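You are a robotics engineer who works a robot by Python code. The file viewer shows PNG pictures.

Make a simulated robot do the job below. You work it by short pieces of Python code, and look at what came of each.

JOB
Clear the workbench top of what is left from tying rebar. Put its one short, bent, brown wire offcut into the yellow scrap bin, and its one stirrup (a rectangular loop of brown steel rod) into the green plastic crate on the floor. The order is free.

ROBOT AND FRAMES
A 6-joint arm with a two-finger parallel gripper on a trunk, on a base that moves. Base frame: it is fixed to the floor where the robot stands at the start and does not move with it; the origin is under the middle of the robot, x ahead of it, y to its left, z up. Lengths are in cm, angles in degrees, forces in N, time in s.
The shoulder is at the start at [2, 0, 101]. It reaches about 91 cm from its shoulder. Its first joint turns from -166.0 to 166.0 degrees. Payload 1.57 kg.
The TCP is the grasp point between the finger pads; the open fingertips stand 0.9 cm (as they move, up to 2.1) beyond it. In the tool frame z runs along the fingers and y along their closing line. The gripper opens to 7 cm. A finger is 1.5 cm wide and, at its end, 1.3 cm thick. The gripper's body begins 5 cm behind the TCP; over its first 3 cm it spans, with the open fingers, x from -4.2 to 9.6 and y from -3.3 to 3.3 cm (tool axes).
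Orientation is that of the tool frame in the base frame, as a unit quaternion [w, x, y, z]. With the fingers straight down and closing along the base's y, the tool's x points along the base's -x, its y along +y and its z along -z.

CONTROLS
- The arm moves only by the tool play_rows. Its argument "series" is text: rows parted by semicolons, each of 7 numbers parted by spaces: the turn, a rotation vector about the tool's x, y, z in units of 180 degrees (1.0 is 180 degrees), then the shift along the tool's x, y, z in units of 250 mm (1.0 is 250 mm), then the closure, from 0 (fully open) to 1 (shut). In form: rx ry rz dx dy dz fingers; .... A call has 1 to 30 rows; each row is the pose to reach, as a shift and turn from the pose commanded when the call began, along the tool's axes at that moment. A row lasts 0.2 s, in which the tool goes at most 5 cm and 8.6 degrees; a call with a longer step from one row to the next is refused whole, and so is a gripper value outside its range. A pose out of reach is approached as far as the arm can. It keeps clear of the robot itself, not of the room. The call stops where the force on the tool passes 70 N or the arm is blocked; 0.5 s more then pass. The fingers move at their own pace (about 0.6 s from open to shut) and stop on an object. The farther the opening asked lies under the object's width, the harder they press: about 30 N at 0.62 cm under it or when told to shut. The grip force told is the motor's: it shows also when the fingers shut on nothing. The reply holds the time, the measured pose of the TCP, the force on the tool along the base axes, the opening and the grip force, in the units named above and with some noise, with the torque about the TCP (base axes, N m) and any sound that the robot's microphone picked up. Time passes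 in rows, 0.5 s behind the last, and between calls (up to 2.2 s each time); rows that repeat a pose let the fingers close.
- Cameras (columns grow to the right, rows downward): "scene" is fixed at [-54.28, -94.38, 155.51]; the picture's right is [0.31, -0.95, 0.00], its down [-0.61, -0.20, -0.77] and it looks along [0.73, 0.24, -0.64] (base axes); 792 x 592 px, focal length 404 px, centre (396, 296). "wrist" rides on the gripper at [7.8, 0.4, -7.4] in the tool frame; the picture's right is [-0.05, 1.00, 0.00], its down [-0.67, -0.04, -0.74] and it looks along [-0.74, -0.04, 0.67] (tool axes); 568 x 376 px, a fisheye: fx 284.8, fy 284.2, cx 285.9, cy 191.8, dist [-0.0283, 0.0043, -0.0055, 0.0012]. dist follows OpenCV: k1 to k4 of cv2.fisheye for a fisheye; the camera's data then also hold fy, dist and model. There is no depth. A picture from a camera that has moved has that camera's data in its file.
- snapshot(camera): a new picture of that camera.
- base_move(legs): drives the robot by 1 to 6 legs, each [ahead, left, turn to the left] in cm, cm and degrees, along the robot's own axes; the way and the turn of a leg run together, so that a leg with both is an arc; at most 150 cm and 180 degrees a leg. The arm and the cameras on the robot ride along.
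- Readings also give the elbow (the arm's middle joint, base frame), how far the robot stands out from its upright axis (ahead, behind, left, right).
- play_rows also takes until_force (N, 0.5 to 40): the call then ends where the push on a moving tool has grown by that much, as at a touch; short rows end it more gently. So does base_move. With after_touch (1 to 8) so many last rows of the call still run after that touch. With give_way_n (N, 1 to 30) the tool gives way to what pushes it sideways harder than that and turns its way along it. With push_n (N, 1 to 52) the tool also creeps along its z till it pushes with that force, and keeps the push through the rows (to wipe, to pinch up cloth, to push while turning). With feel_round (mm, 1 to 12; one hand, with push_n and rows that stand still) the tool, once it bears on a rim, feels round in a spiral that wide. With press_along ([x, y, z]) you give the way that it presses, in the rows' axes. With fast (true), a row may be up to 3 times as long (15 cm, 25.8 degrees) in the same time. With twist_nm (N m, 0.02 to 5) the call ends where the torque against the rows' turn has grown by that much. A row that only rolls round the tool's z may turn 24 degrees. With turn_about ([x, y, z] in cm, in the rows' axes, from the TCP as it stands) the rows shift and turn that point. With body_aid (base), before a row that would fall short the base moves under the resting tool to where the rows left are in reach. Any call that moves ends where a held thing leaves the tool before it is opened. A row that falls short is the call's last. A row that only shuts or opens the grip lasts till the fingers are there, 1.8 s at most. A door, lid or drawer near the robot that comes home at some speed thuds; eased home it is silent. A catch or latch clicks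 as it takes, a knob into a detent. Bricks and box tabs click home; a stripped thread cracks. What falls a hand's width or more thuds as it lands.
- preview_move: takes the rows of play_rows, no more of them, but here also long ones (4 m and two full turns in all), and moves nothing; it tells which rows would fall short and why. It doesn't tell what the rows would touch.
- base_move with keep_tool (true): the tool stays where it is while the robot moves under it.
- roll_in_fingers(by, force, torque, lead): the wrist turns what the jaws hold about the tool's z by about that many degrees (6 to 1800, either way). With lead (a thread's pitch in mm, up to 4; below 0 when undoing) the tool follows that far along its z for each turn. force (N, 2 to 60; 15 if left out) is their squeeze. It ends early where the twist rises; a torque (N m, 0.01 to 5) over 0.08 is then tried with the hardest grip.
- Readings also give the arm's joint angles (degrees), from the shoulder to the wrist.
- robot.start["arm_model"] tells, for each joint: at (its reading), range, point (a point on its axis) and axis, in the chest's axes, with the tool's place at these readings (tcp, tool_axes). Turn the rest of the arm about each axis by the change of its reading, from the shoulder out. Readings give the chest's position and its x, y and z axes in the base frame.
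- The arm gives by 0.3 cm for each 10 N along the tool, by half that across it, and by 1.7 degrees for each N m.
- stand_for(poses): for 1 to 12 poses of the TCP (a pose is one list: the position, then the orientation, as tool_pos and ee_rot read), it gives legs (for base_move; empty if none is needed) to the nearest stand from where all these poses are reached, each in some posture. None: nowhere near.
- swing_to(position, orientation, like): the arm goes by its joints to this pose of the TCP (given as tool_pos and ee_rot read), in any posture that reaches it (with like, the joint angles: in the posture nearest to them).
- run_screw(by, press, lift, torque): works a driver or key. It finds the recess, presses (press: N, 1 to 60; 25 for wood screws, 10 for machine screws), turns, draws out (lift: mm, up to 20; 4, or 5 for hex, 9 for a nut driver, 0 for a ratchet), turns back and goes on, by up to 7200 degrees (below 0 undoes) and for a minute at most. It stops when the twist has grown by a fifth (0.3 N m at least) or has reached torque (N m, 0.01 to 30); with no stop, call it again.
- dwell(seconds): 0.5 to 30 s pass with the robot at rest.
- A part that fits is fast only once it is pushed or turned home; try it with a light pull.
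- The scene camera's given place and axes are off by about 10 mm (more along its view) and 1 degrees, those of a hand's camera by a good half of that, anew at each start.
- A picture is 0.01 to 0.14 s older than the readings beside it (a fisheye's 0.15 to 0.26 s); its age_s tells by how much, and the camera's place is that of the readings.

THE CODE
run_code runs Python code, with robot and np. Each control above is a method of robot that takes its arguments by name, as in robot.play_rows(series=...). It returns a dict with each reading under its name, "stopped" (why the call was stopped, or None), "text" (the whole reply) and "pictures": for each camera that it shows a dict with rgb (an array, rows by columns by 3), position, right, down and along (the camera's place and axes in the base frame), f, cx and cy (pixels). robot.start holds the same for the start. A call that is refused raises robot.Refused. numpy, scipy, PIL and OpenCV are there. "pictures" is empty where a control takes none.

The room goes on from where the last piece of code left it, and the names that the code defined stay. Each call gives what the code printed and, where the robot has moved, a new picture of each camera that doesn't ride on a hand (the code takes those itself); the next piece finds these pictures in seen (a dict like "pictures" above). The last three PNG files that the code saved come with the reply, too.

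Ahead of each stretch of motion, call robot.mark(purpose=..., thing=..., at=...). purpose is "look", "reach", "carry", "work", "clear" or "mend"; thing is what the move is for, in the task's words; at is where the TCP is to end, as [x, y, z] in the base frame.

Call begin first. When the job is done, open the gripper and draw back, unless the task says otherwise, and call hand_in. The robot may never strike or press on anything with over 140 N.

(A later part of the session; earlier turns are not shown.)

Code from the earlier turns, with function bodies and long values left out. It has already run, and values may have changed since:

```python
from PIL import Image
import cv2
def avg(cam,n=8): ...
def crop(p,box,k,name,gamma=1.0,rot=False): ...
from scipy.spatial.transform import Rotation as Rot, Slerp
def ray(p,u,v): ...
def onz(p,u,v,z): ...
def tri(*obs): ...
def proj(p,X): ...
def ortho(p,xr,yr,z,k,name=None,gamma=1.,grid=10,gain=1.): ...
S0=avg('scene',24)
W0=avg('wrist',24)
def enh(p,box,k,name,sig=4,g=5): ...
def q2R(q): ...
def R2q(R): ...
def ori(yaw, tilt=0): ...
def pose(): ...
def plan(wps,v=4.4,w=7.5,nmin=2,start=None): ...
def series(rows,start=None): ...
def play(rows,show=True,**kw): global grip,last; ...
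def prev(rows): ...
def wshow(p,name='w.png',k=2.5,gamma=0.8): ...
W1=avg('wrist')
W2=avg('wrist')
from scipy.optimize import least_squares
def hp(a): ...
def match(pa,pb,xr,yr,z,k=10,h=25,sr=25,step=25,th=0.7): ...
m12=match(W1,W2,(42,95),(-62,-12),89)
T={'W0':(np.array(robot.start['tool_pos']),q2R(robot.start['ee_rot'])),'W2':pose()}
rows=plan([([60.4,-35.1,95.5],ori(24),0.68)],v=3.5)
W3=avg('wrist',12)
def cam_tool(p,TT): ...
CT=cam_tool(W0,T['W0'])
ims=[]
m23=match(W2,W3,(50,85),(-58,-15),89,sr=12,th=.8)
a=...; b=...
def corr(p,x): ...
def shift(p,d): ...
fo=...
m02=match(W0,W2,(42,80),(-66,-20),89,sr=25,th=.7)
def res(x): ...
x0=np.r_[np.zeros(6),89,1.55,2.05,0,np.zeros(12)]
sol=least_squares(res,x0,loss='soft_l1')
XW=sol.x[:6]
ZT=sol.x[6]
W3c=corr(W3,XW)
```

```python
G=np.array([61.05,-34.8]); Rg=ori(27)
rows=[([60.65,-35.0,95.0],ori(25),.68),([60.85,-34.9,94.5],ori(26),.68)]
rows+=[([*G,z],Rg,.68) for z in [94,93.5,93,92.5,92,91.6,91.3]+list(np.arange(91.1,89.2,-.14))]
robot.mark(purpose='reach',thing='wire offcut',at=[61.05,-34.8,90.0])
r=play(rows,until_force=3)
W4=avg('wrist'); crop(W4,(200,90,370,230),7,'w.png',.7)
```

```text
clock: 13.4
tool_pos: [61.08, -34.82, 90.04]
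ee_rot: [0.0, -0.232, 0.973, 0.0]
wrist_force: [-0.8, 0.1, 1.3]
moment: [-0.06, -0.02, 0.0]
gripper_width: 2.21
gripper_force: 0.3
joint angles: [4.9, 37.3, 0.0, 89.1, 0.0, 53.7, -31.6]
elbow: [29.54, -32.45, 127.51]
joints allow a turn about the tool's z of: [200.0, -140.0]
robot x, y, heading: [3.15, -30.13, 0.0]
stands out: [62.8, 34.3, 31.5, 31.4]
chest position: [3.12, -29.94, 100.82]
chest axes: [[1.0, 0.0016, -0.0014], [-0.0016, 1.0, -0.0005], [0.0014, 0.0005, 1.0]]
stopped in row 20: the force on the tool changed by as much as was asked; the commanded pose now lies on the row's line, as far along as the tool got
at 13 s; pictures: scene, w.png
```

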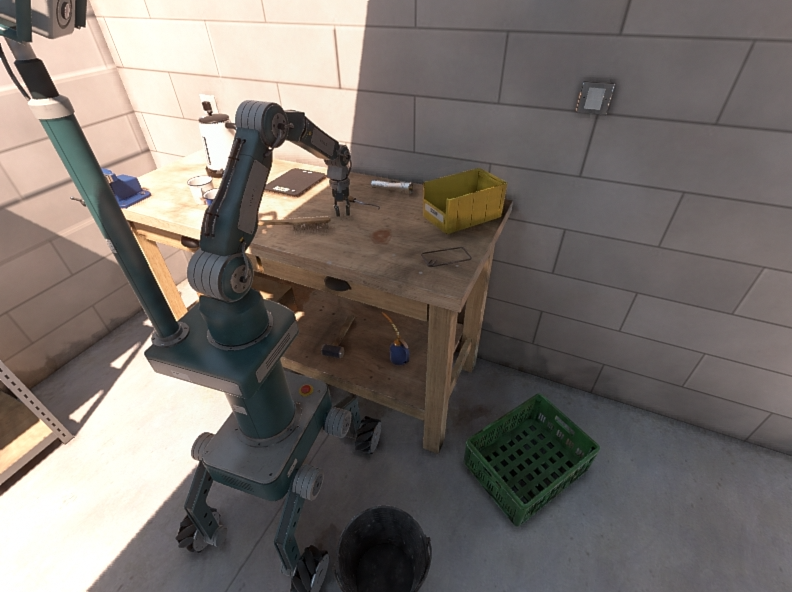

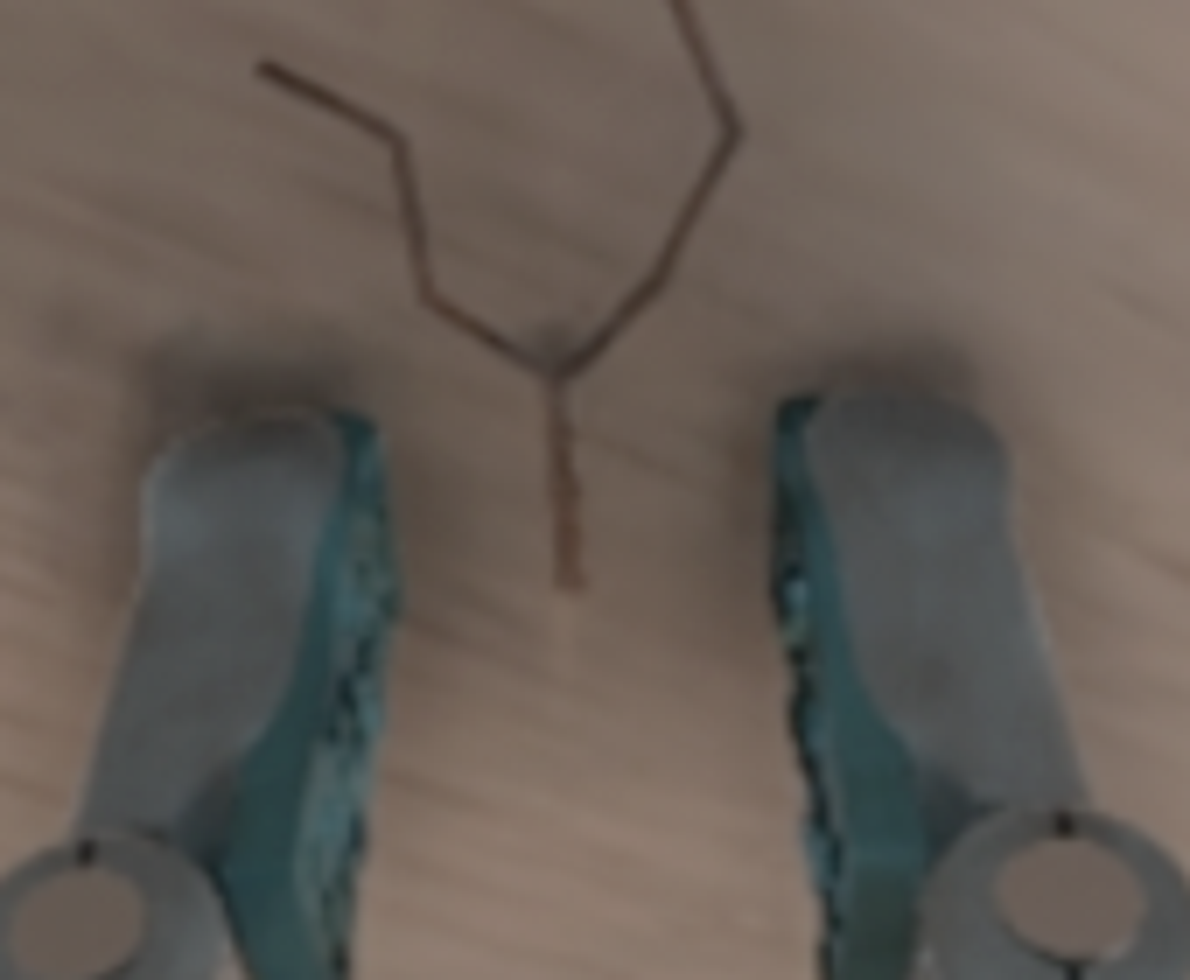

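```python
p0,R0=pose()
robot.mark(purpose='reach',thing='wire offcut',at=list(p0))
pp=p0+[-0.03,-0.05,-0.04]
r=play([(pp,R0,g) for g in (.78,.88,.96,1,1)])
W5=avg('wrist'); crop(W5,(200,70,370,230),6,'a.png',.7)
```

```text
clock: 20.0
tool_pos: [60.95, -34.87, 90.02]
ee_rot: [-0.001, -0.232, 0.973, -0.001]
wrist_force: [0.3, 0.3, 3.1]
mean force: [0.05, 0.2, 2.99]
moment: [-0.02, -0.05, -0.02]
gripper_width: 0.0
gripper_force: 10.4
joint angles: [5.0, 37.2, 0.0, 89.0, -0.1, 53.9, -31.7]
elbow: [29.67, -32.28, 127.46]
joints allow a turn about the tool's z of: [200.0, -140.0]
robot x, y, heading: [3.15, -30.12, 0.0]
stands out: [62.8, 34.3, 31.5, 31.4]
chest position: [3.12, -29.93, 100.82]
chest axes: [[1.0, 0.0016, -0.0014], [-0.0016, 1.0, -0.0005], [0.0014, 0.0005, 1.0]]
at 20 s; pictures: scene, a.png
```

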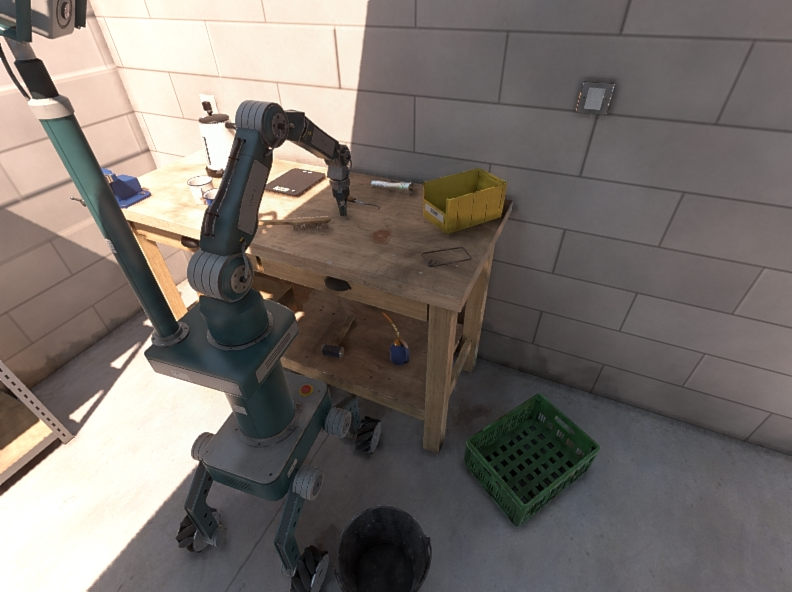

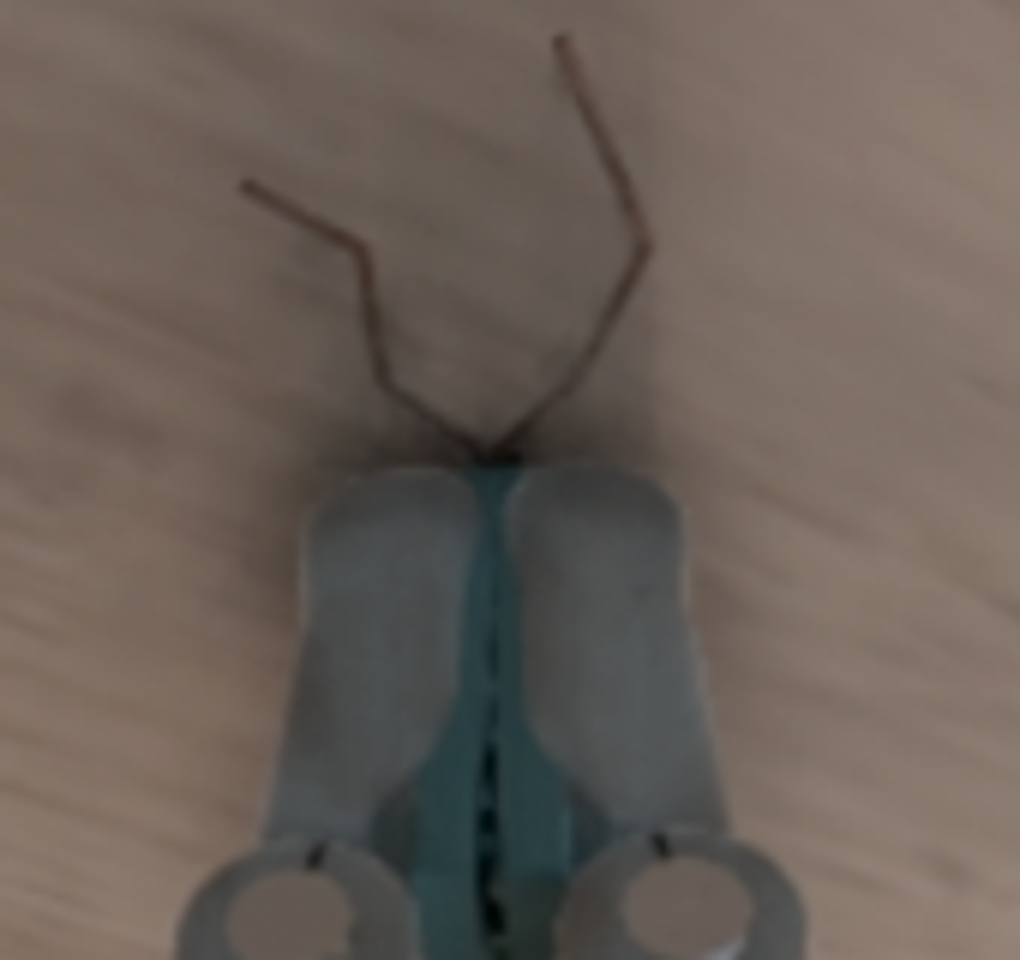

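```python
ZT=87.9
W0c,W1c,W2c=[corr(p,XW) for p in(W0,W1,W2)]
sc=lambda u,v:(300+u/6,140+v/6); wc=lambda u,v:(u/2.5,v/2.5)
binp={'bfr':((882,562),(133,338)),'bfl':((742,455),(314,437)),'lipr':((872,440),(82,418)),'lipl':((745,355),(270,520)),'tfr':((885,352),(22,492)),'tfl':((743,255),(238,610)),'tbl':((1072,168),(220,722)),'tbr':((1242,258),(68,645))}
pts=[(onz(W2c,*wc(377,153),ZT),(380,236)),(onz(W2c,*wc(186,12),ZT),(393.5,255)),(onz(W0c,283.8,178.3,ZT),(328.7,262.5)),(onz(W2c,*wc(579,428),ZT),(378.5,209.3)),(onz(W2c,*wc(133,338),ZT),sc(882,562))]
# floor points seen by both
fl=lambda P,c,r:proj(P,[110-r/5,50-c/5,0])
for a,b in[((639,383),(625,376)),((672,383),(657,378)),((838,476),(828,472))]:
    pts.append((onz(W0c,*fl(W0,*b),0),fl(S0,*a)))
def rs(x):
    C=corr(S0,x); r=[]
    for i,(X,u) in enumerate(pts): r+=list((proj(C,X)-u)/(1 if i<5 else 1.5))
    return np.r_[r,x[:3]/[1,1,1.5],x[3:]/1]
ss=least_squares(rs,np.zeros(6)); XS=ss.x; print(XS,ss.fun); Sc=corr(S0,XS)
print([p[0] for p in pts])
B={}
for k,(a,b) in binp.items():
    B[k],e=tri((Sc,*sc(*a)),(W2c,*wc(*b))); print(k,B[k],round(e[0],2))
print('stirrup',[onz(Sc,*sc(*q),ZT+.2) for q in[(728,683),(972,642),(1030,713),(778,760)]])
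cr=lambda u,v:(310+u/4.5,370+v/4.5)
for a,b in[((1030,103),(897,176)),((1306,350),(1025,284)),((703,320),(745,345)),((955,622),(880,456))]:
    print('crate',tri((Sc,*cr(*a)),(W0c,*fl(W0,*b))))
print('crate foot',[onz(Sc,*cr(*q),0) for q in[(693,415),(935,703),(1250,452)]])
print('bucket',[onz(Sc,*q,26) for q in [(383,506),(335,565),(431,560)]],[onz(Sc,*cr(*q),1) for q in [(335,782),(210,910),(468,920)]])
```

```text
[-0.54 -0.5   0.14  0.2  -0.91  0.49] [-0.25 -0.67 -0.32 -0.41  0.01 -0.    0.77  0.43 -0.29  0.61 -0.08 -0.19
 -0.68  0.14  0.67 -0.04 -0.54 -0.5   0.09  0.2  -0.91  0.49]
[array([ 51.85, -51.91,  87.9 ]), array([ 42.47, -59.67,  87.9 ]), array([ 32.93, -42.75,  87.9 ]), array([ 68.4 , -45.66,  87.9 ]), array([ 58.72, -72.48,  87.9 ]), array([ 33.58, -73.8 ,   0.  ]), array([ 33.23, -80.13,   0.  ]), array([  14.94, -114.17,    0.  ])]
bfr [ 58.77 -72.5   87.99] 0.1
bfl [ 67.93 -62.16  88.07] 0.14
lipr [ 58.8  -71.49  95.04] 0.17
lipl [ 67.68 -62.27  94.53] 0.07
tfr [ 58.25 -72.02 100.51] 0.0
tfl [ 67.77 -61.96 100.28] 0.12
tbl [ 85.08 -77.06 100.19] 0.07
tbr [ 75.58 -87.86 100.15] 0.04
stirrup [array([ 45.03, -67.77,  88.1 ]), array([ 52.31, -78.72,  88.1 ]), array([ 46.77, -82.7 ,  88.1 ]), array([ 39.29, -71.86,  88.1 ])]
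crate (array([  62.25, -115.08,   17.63]), [0.019927915111139154, 0.019927915111159652])
crate (array([  44.66, -138.14,   16.38]), [0.021316768702192443, 0.021316768702191017])
crate (array([ 34.1 , -90.77,  14.32]), [0.54412904893048, 0.5441290489304695])
crate (array([  14.27, -112.94,   16.84]), [0.6567284001194909, 0.6567284001194897])
crate foot [array([ 32.86, -91.12,   0.  ]), array([  15.01, -113.93,    0.  ]), array([  44.41, -138.18,    0.  ])]
bucket [array([ -3.4 , -70.43,  26.  ]), array([-22.55, -63.02,  26.  ]), array([-13.04, -88.25,  26.  ])] [array([ -5.35, -70.67,   1.  ]), array([-16.16, -64.79,   1.  ]), array([-10.9 , -82.94,   1.  ])]
at 20 s; pictures: none, as the robot has not moved
```

```python
p0,R0=pose()
robot.mark(purpose='carry',thing='wire offcut',at=[60.8,-36,96])
rows=[(p0+[0,0,.3],R0,1),(p0+[0,0,1.0],R0,1),(p0+[0,0,2.3],R0,1),(p0+[0,-.3,4.2],ori(25),1),([60.8,-36,96],ori(22),1)]
r=play(rows)
W6=avg('wrist'); wshow(W6)
```

```text
clock: 20.9
tool_pos: [60.85, -34.86, 92.15]
ee_rot: [-0.002, -0.232, 0.973, -0.001]
wrist_force: [1.1, 0.7, -0.9]
moment: [0.01, 0.0, 0.01]
gripper_width: 0.03
gripper_force: 0.0
joint angles: [5.0, 35.6, 0.0, 88.4, -0.1, 56.2, -31.7]
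elbow: [28.98, -32.31, 128.25]
joints allow a turn about the tool's z of: [200.0, -140.0]
robot x, y, heading: [3.15, -30.13, 0.0]
stands out: [62.7, 34.3, 31.5, 31.4]
chest position: [3.14, -29.93, 100.82]
chest axes: [[1.0, 0.0016, -0.0015], [-0.0016, 1.0, -0.0005], [0.0015, 0.0005, 1.0]]
stopped in row 3: the held thing left the tool; the commanded pose is now the measured one
at 21 s; pictures: scene, w.png
```

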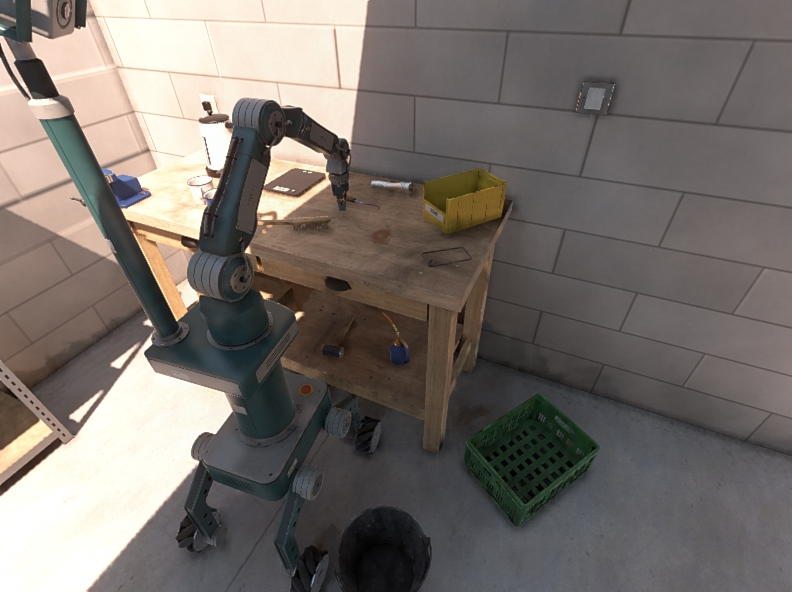

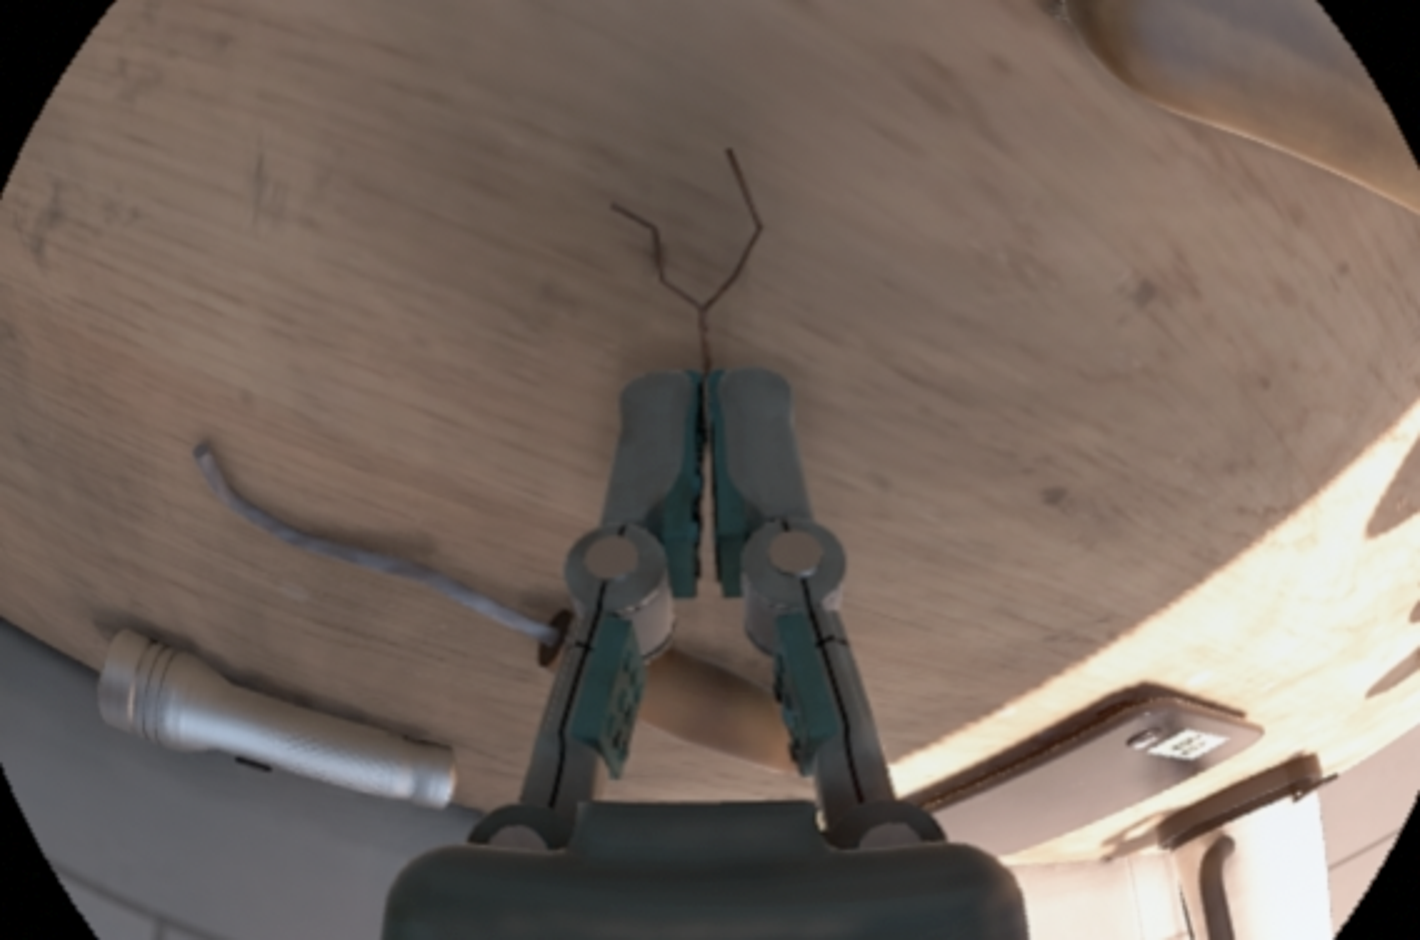

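```python
def z(p,box,k,g=.6): return np.array(Image.fromarray((255*(p['rgb']/255.)**g).astype(np.uint8)).crop(box).resize(((box[2]-box[0])*k,(box[3]-box[1])*k),Image.BICUBIC))
W6=avg('wrist',16)
Image.fromarray(np.hstack([z(W5,(240,115,325,250),8),z(W6,(240,115,325,250),8)])).save('a.png')
W4c,W5c,W6c=[corr(p,XW) for p in(W4,W5,W6)]
Image.fromarray(np.hstack([ortho(p,(56,63),(-38.5,-33),ZT+.06,80,gain=1.7,grid=1) for p in(W3c,W4c,W6c)])).save('b.png')
Image.fromarray(np.hstack([ortho(p,(56,63),(-38.5,-33),ZT+.06,80,gain=1.7,grid=1) for p in(W1c,W2c,W5c)])).save('c.png')
```

```text
at 21 s; pictures: a.png, b.png, c.png
```

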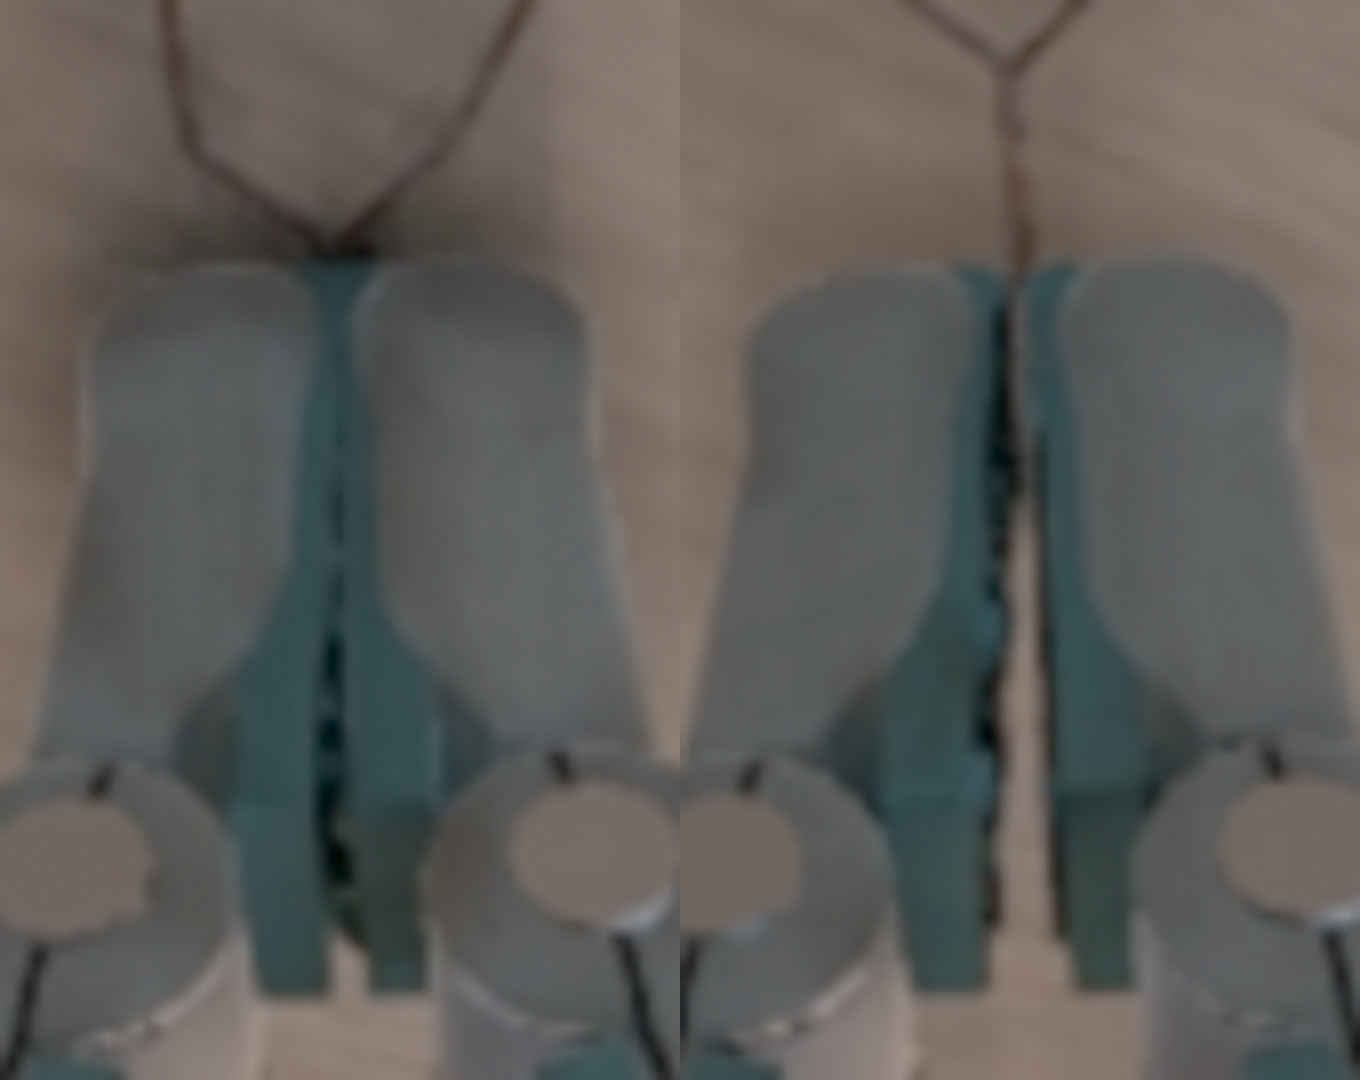

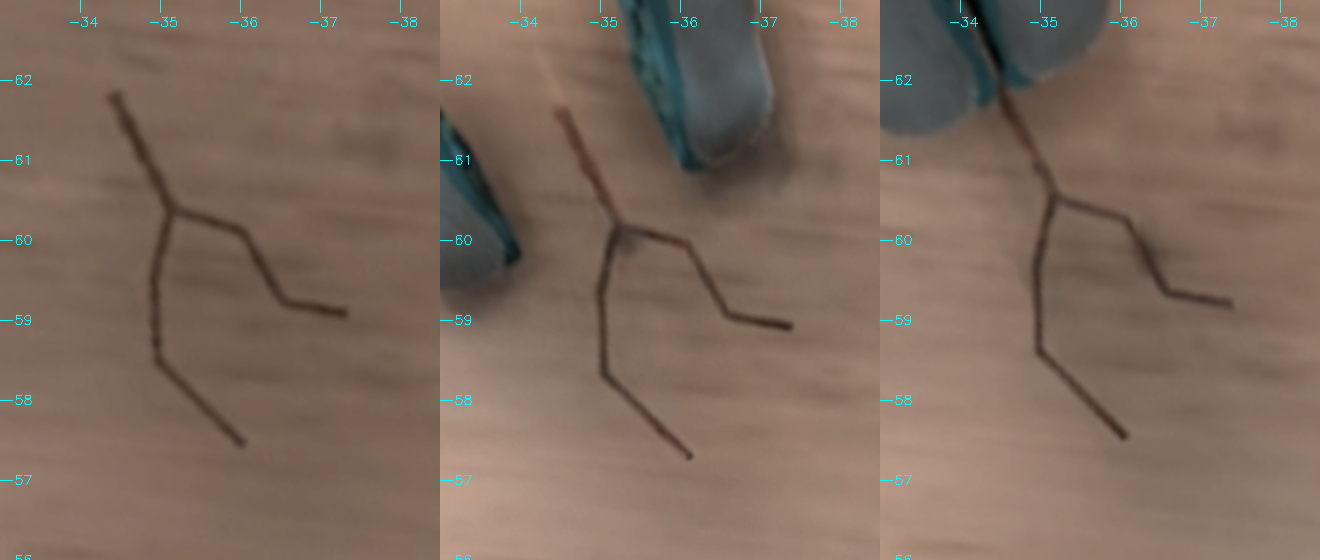

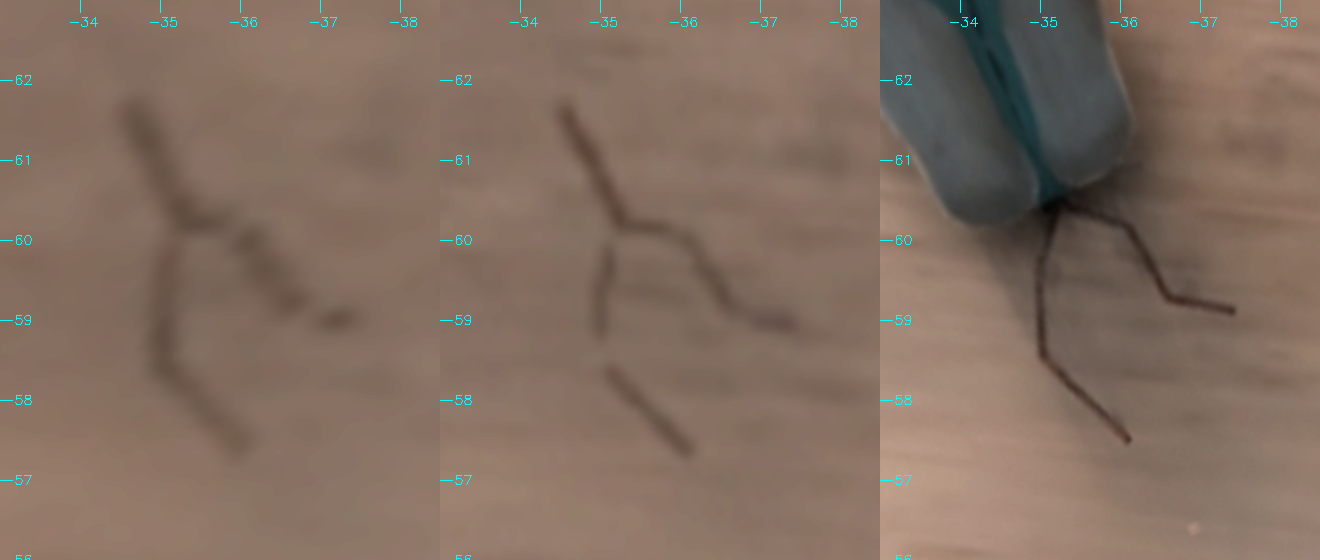

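```python
p0,R0=pose()
robot.mark(purpose='mend',thing='wire offcut',at=[60.85,-34.65,89.9])
def rel(dx,dy,dz,g): return (p0+R0.apply([dx,dy,dz]),R0,g)
rows=[rel(0,.1,.3,.78),rel(-.03,.2,.8,.78),rel(-.05,.22,1.3,.78),rel(-.05,.22,1.75,.78),rel(-.05,.22,2.05,.78),rel(-.05,.22,2.2,.78),rel(-.05,.22,2.3,.78)]
r=play(rows)
W7=avg('wrist')
p0,R0=pose()
if 3<r['wrist_force'][2]<14:
    r=play([rel(0,0,0,.99)])
W8=avg('wrist')
Image.fromarray(np.hstack([z(W7,(225,65,340,250),6),z(W8,(225,65,340,250),6)])).save('a.png')
```

```text
clock: 22.5
tool_pos: [60.91, -34.65, 89.99]
ee_rot: [-0.001, -0.233, 0.972, -0.001]
wrist_force: [-2.4, 2.0, 8.8]
moment: [0.1, -0.01, 0.01]
gripper_width: 1.57
gripper_force: 0.5
joint angles: [4.7, 37.2, 0.0, 89.3, -0.1, 53.7, -31.5]
elbow: [29.84, -32.18, 127.32]
joints allow a turn about the tool's z of: [200.0, -140.0]
robot x, y, heading: [3.15, -30.13, 0.0]
stands out: [62.7, 34.4, 31.5, 31.4]
chest position: [3.1, -29.93, 100.82]
chest axes: [[1.0, 0.0016, -0.0011], [-0.0016, 1.0, -0.0006], [0.0011, 0.0006, 1.0]]
clock: 23.5
tool_pos: [60.95, -34.68, 89.95]
ee_rot: [0.0, -0.232, 0.973, -0.001]
wrist_force: [-0.2, -0.5, 7.9]
mean force: [-1.32, 0.83, 8.37]
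moment: [-0.02, 0.04, -0.01]
gripper_width: 0.01
gripper_force: 24.1
joint angles: [4.8, 37.2, 0.0, 89.4, -0.1, 53.4, -31.5]
elbow: [29.77, -32.05, 127.56]
joints allow a turn about the tool's z of: [200.0, -140.0]
robot x, y, heading: [3.15, -30.13, 0.0]
stands out: [62.7, 34.4, 31.5, 31.4]
chest position: [3.1, -29.92, 100.82]
chest axes: [[1.0, 0.0016, -0.0011], [-0.0016, 1.0, -0.0006], [0.0011, 0.0006, 1.0]]
at 24 s; pictures: scene, a.png
```

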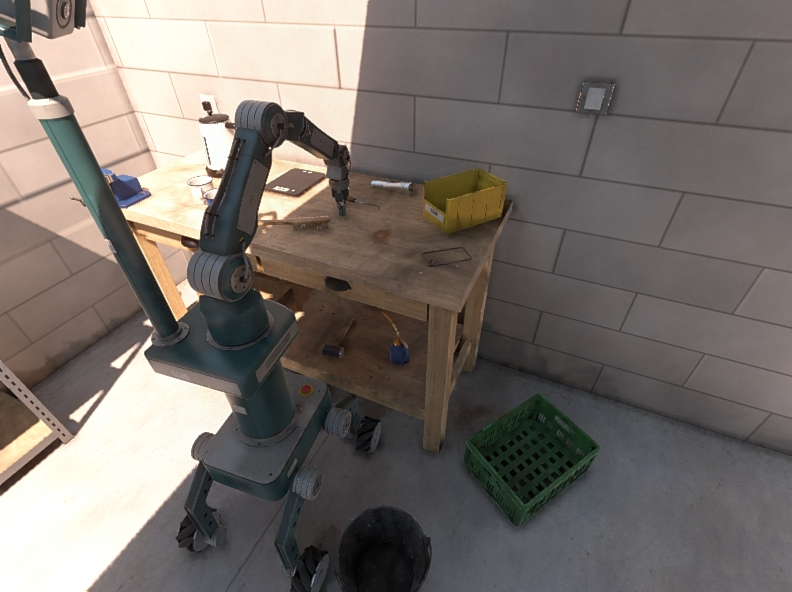

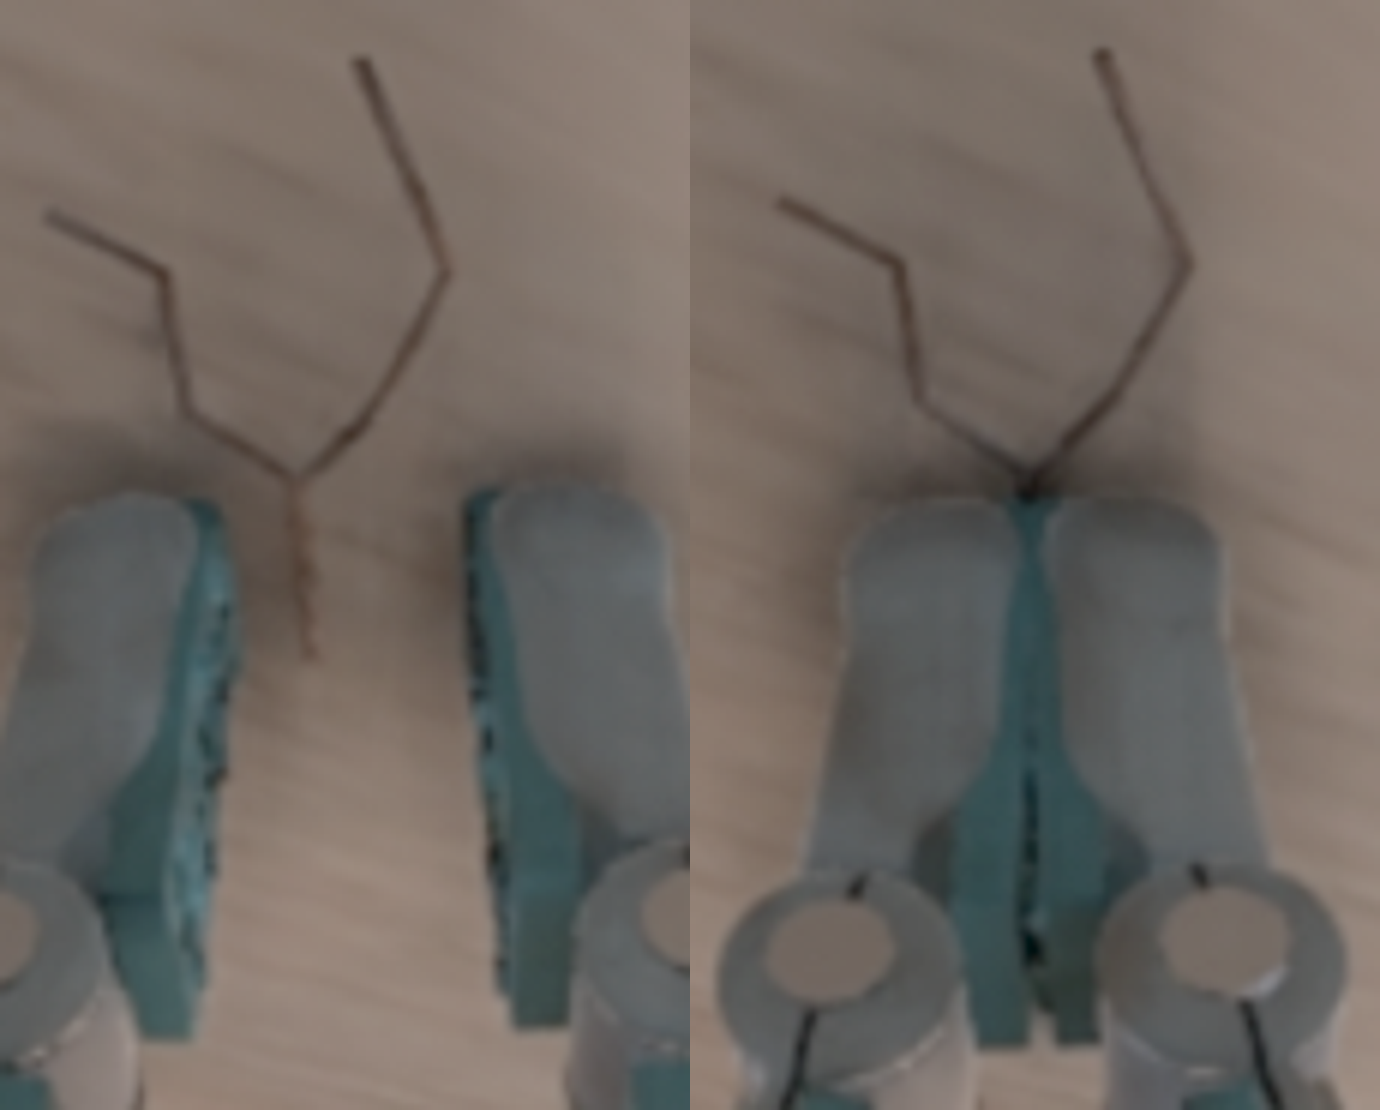

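```python
p0,R0=pose()
robot.mark(purpose='carry',thing='wire offcut',at=[60.95,-34.7,94.5])
r=play([rel(0,0,-d,.99) for d in(.12,.28,.5,.85,1.4,2.2,3.3,4.5)])
W9=avg('wrist'); wshow(W9)
```

```text
clock: 24.9
tool_pos: [60.83, -34.65, 91.4]
ee_rot: [-0.002, -0.234, 0.972, -0.001]
wrist_force: [-0.5, -0.1, -0.4]
moment: [-0.02, -0.02, -0.01]
gripper_width: 0.01
gripper_force: 18.6
joint angles: [4.7, 35.9, 0.0, 89.0, -0.1, 55.1, -31.5]
elbow: [29.31, -32.12, 128.33]
joints allow a turn about the tool's z of: [200.0, -140.0]
robot x, y, heading: [3.15, -30.12, 0.0]
stands out: [62.6, 34.3, 31.5, 31.4]
chest position: [3.14, -29.93, 100.82]
chest axes: [[1.0, 0.0016, -0.0015], [-0.0016, 1.0, -0.0005], [0.0015, 0.0005, 1.0]]
stopped in row 6: the held thing left the tool; the commanded pose is now the measured one
at 25 s; pictures: scene, w.png
```

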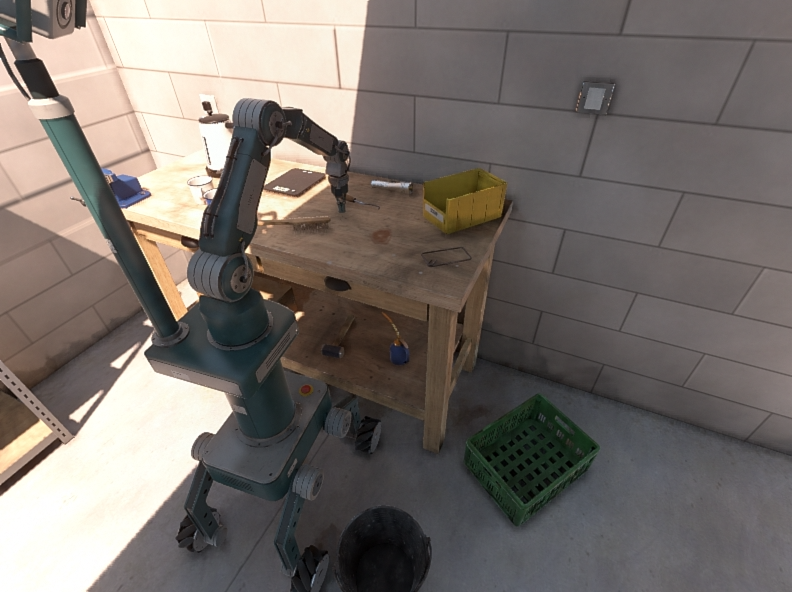

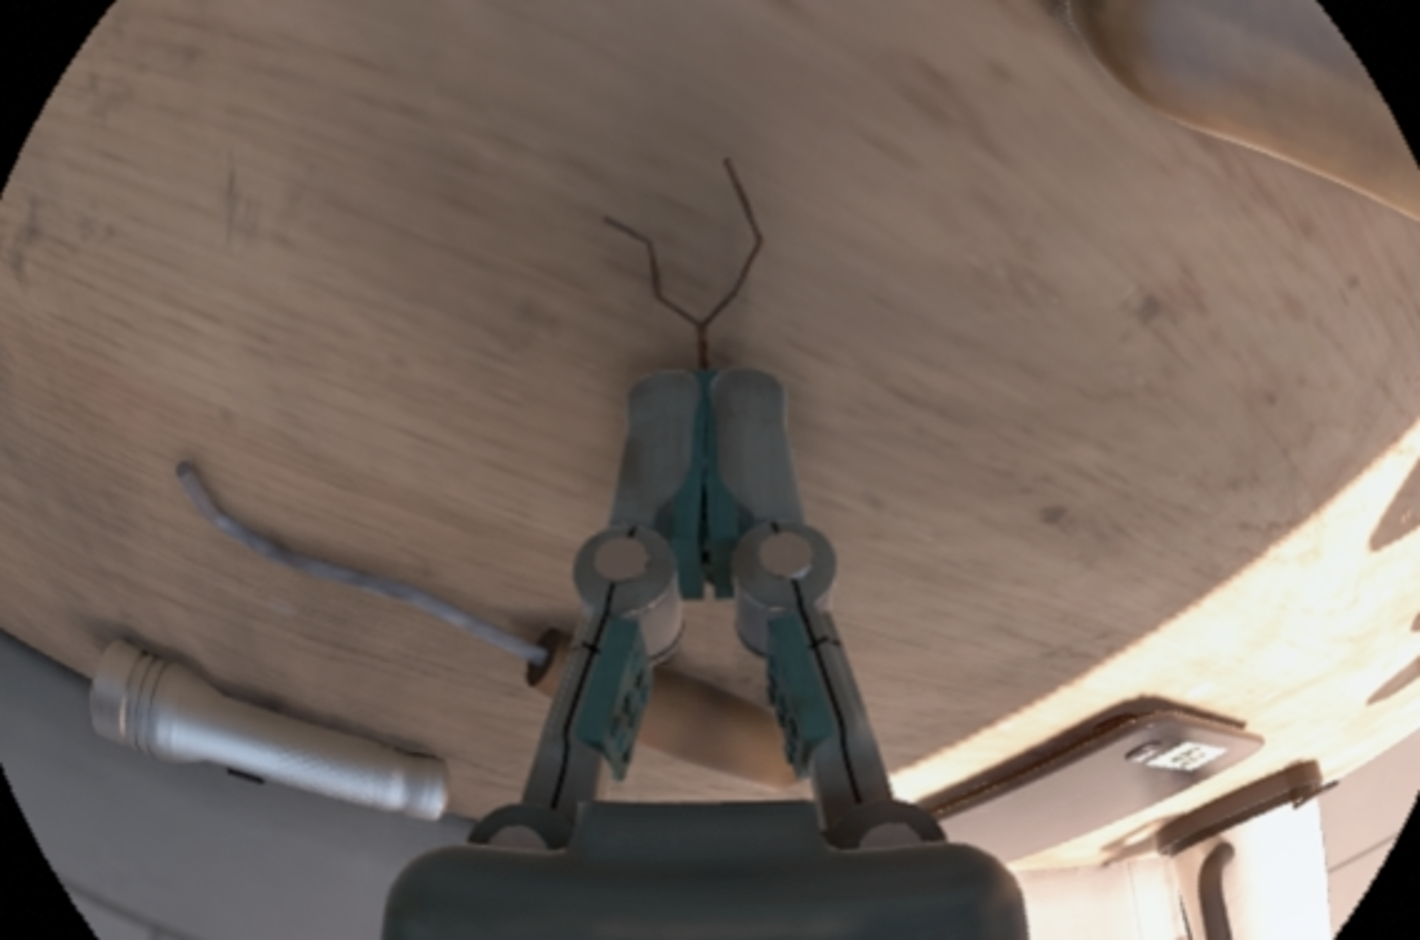

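```python
from scipy.ndimage import map_coordinates, gaussian_filter
CTc=corr(CT,XW)
def fitwire(p,init):
    g=p['rgb'][...,1].astype(float); g=np.log(g+3)
    P={k:np.array(v,float) for k,v in init.items()}; L={}
    for a,b in[('J','L1'),('L1','L2'),('L2','L3'),('J','R1'),('R1','R2'),('R2','R3')]:
        d=P[b]-P[a]; d/=np.linalg.norm(d); n=np.array([-d[1],d[0]]); cs=[]; ws=[]
        for t in np.linspace(.2,.8,12):
            c=P[a]+t*(P[b]-P[a]); s=np.linspace(-5,5,101); q=c+s[:,None]*n
            v=map_coordinates(g,[q[:,1]-.5,q[:,0]-.5],order=3); v=np.linspace(v[:10].mean(),v[-10:].mean(),101)-v
            w=np.clip(v-.3*v.max(),0,None); cs.append(c+n*(w@s)/w.sum()); ws.append((v>v.max()/2).sum()*.1)
        cs=np.array(cs); m=cs.mean(0); dd=np.linalg.svd(cs-m)[2][0]; dd*=np.sign(dd@d); L[a,b]=(m,dd)
        if b[-1]=='3':
            e=(P[b]-m)@dd; s=np.linspace(e-6,e+6,121); q=m+s[:,None]*dd
            v=map_coordinates(g,[q[:,1]-.5,q[:,0]-.5],order=3); mid=(v[:30].mean()+v[-20:].mean())/2
            P[b]=q[np.where(v<mid)[0][-1]]; print(b,'fwhm px',np.mean(ws).round(2))
    def X(l1,l2):
        t=np.linalg.solve(np.array([l1[1],-l2[1]]).T,l2[0]-l1[0]); return l1[0]+t[0]*l1[1]
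    P['J']=X(L['J','L1'],L['J','R1'])
    for s in'LR': P[s+'1']=X(L['J',s+'1'],L[s+'1',s+'2']);P[s+'2']=X(L[s+'1',s+'2'],L[s+'2',s+'3'])
    return P
i7=dict(J=(296,483),L1=(187,412),L2=(163,272),L3=(45,213),R1=(365,425),R2=(447,272),R3=(360,57))
i8=dict(J=(340,480),L1=(230,400),L2=(208,263),L3=(88,200),R1=(415,410),R2=(499,263),R3=(411,48))
np.set_printoptions(precision=3)
for p,ii in((W7,i7),(W8,i8)):
    P=fitwire(p,{k:np.array(v)/6+[225,65] for k,v in ii.items()})
    Q={k:onz(CTc,*v,2.08)[:2] for k,v in P.items()}
    d=Q['R3']-Q['R2']; d/=np.linalg.norm(d); n=np.array([-d[1],d[0]])
    print(Q); print('turn',np.degrees(np.arctan2(d[1],d[0])),{k:np.array([v@d,v@n]) for k,v in Q.items()})
print('pad edges at 1.57',[onz(CTc,*(np.array(q)/6+[225,65]),2.12) for q in[(220,505),(468,492),(241,650),(468,645)]])
print('pad edges at 2.21',[onz(CTc,*(np.array(q)/7+[200,90]),2.11) for q in[(376,418),(777,402),(404,590),(770,580)]])
print('J now',onz(CTc,702/2.5,326/2.5,2.08+1.35))
crop(W7,(250,135,315,185),20,'a.png',.6)
```

```text
L3 fwhm px 2.38
R3 fwhm px 2.81
{'J': array([ 0.864, -0.267]), 'L1': array([ 1.439, -0.932]), 'L2': array([ 2.528, -0.999]), 'L3': array([ 2.963, -1.607]), 'R1': array([1.397, 0.216]), 'R2': array([2.43 , 0.721]), 'R3': array([3.841, 0.244])}
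turn -18.66344980112499 {'J': array([0.904, 0.024]), 'L1': array([ 1.661, -0.423]), 'L2': array([ 2.715, -0.138]), 'L3': array([ 3.321, -0.574]), 'R1': array([1.254, 0.652]), 'R2': array([2.071, 1.46 ]), 'R3': array([3.561, 1.46 ])}
L3 fwhm px 2.58
R3 fwhm px 2.53
{'J': array([0.827, 0.033]), 'L1': array([ 1.52 , -0.667]), 'L2': array([ 2.54 , -0.692]), 'L3': array([ 3.039, -1.339]), 'R1': array([1.739, 0.655]), 'R2': array([2.438, 0.992]), 'R3': array([3.882, 0.505])}
turn -18.63336588476115 {'J': array([0.773, 0.295]), 'L1': array([ 1.654, -0.147]), 'L2': array([2.628, 0.156]), 'L3': array([ 3.308, -0.298]), 'R1': array([1.439, 1.176]), 'R2': array([1.994, 1.719]), 'R3': array([3.517, 1.719])}
pad edges at 1.57 [array([ 0.674, -0.812,  2.12 ]), array([0.705, 0.816, 2.12 ]), array([-0.657, -0.798,  2.12 ]), array([-0.684,  0.812,  2.12 ])]
pad edges at 2.21 [array([ 0.673, -1.129,  2.11 ]), array([0.68, 1.13, 2.11]), array([-0.687, -1.122,  2.11 ]), array([-0.708,  1.11 ,  2.11 ])]
J now [ 0.621 -0.072  3.43 ]
at 25 s; pictures: a.png
```

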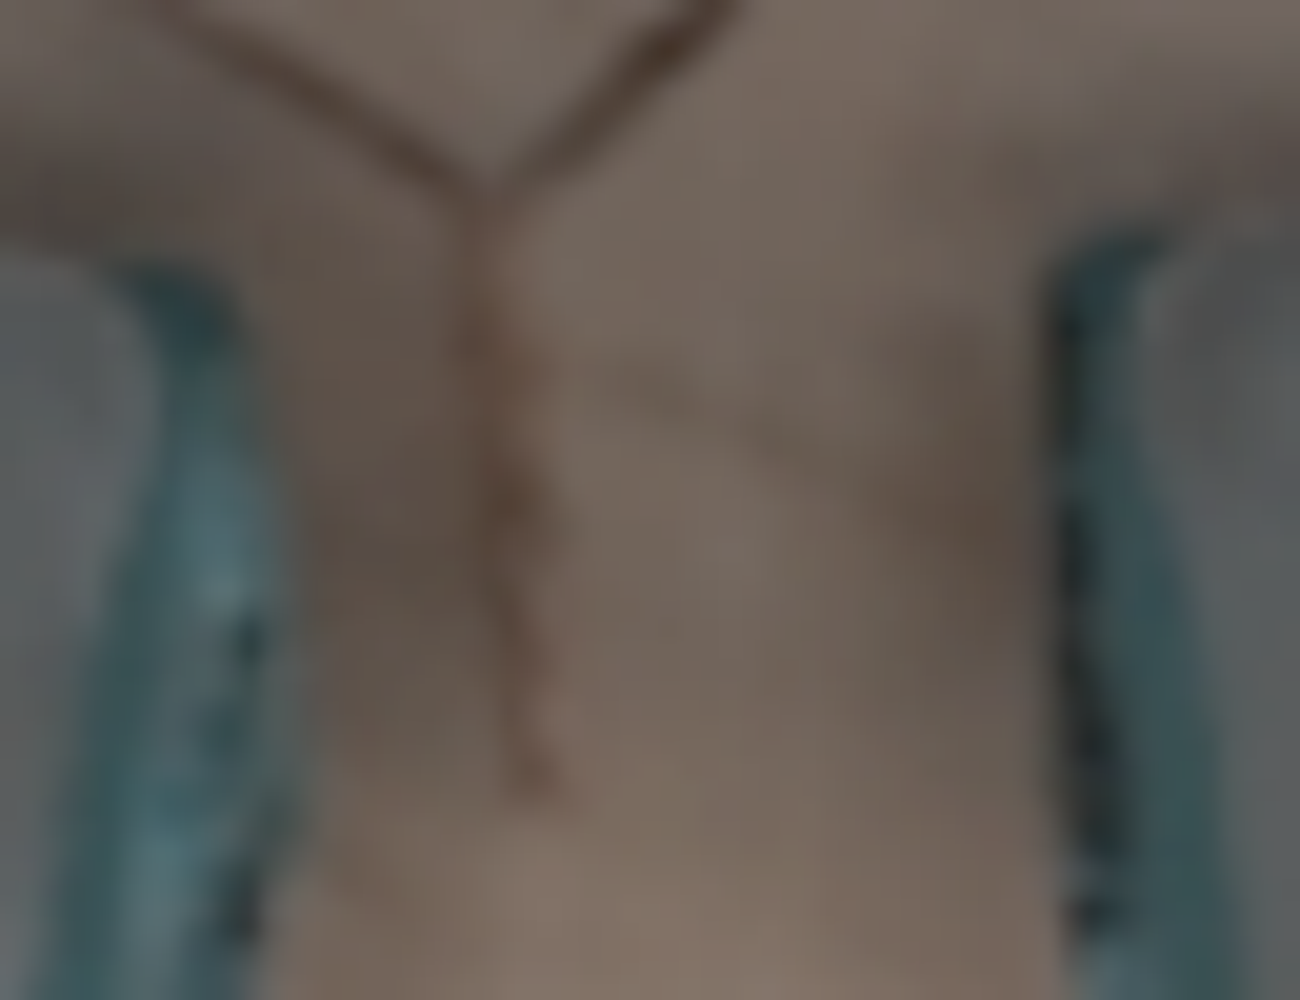

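```python
p0,R0=pose()
tgt=p0+R0.apply([2.88,-.37,0]); Rg=ori(45.7)
robot.mark(purpose='mend',thing='wire offcut',at=[tgt[0],tgt[1],89.95])
sl=Slerp([0,1],Rot.concatenate([R0,Rg]))
rows=[([*(p0+f*(tgt-p0))[:2],zz],sl(f),.57) for f,zz in[(.15,91.4),(.45,91.4),(.75,91.3),(.95,91.1),(1,90.75),(1,90.4),(1,90.12),(1,89.95)]]
r=play(rows)
W10=avg('wrist',12); crop(W10,(220,115,345,220),10,'a.png',.6)
```

```text
clock: 26.7
tool_pos: [58.31, -36.33, 89.9]
ee_rot: [0.001, -0.384, 0.923, 0.0]
wrist_force: [-0.2, -0.2, 0.0]
moment: [-0.01, -0.01, -0.01]
gripper_width: 2.99
gripper_force: 0.0
joint angles: [6.7, 33.9, 0.0, 95.2, 0.1, 50.7, -51.9]
elbow: [28.09, -32.69, 129.26]
joints allow a turn about the tool's z of: [220.0, -120.0]
robot x, y, heading: [3.15, -30.13, 0.0]
stands out: [60.3, 34.3, 31.5, 31.4]
chest position: [3.13, -29.94, 100.82]
chest axes: [[1.0, 0.0016, -0.0015], [-0.0016, 1.0, -0.0004], [0.0015, 0.0004, 1.0]]
at 27 s; pictures: scene, a.png
```

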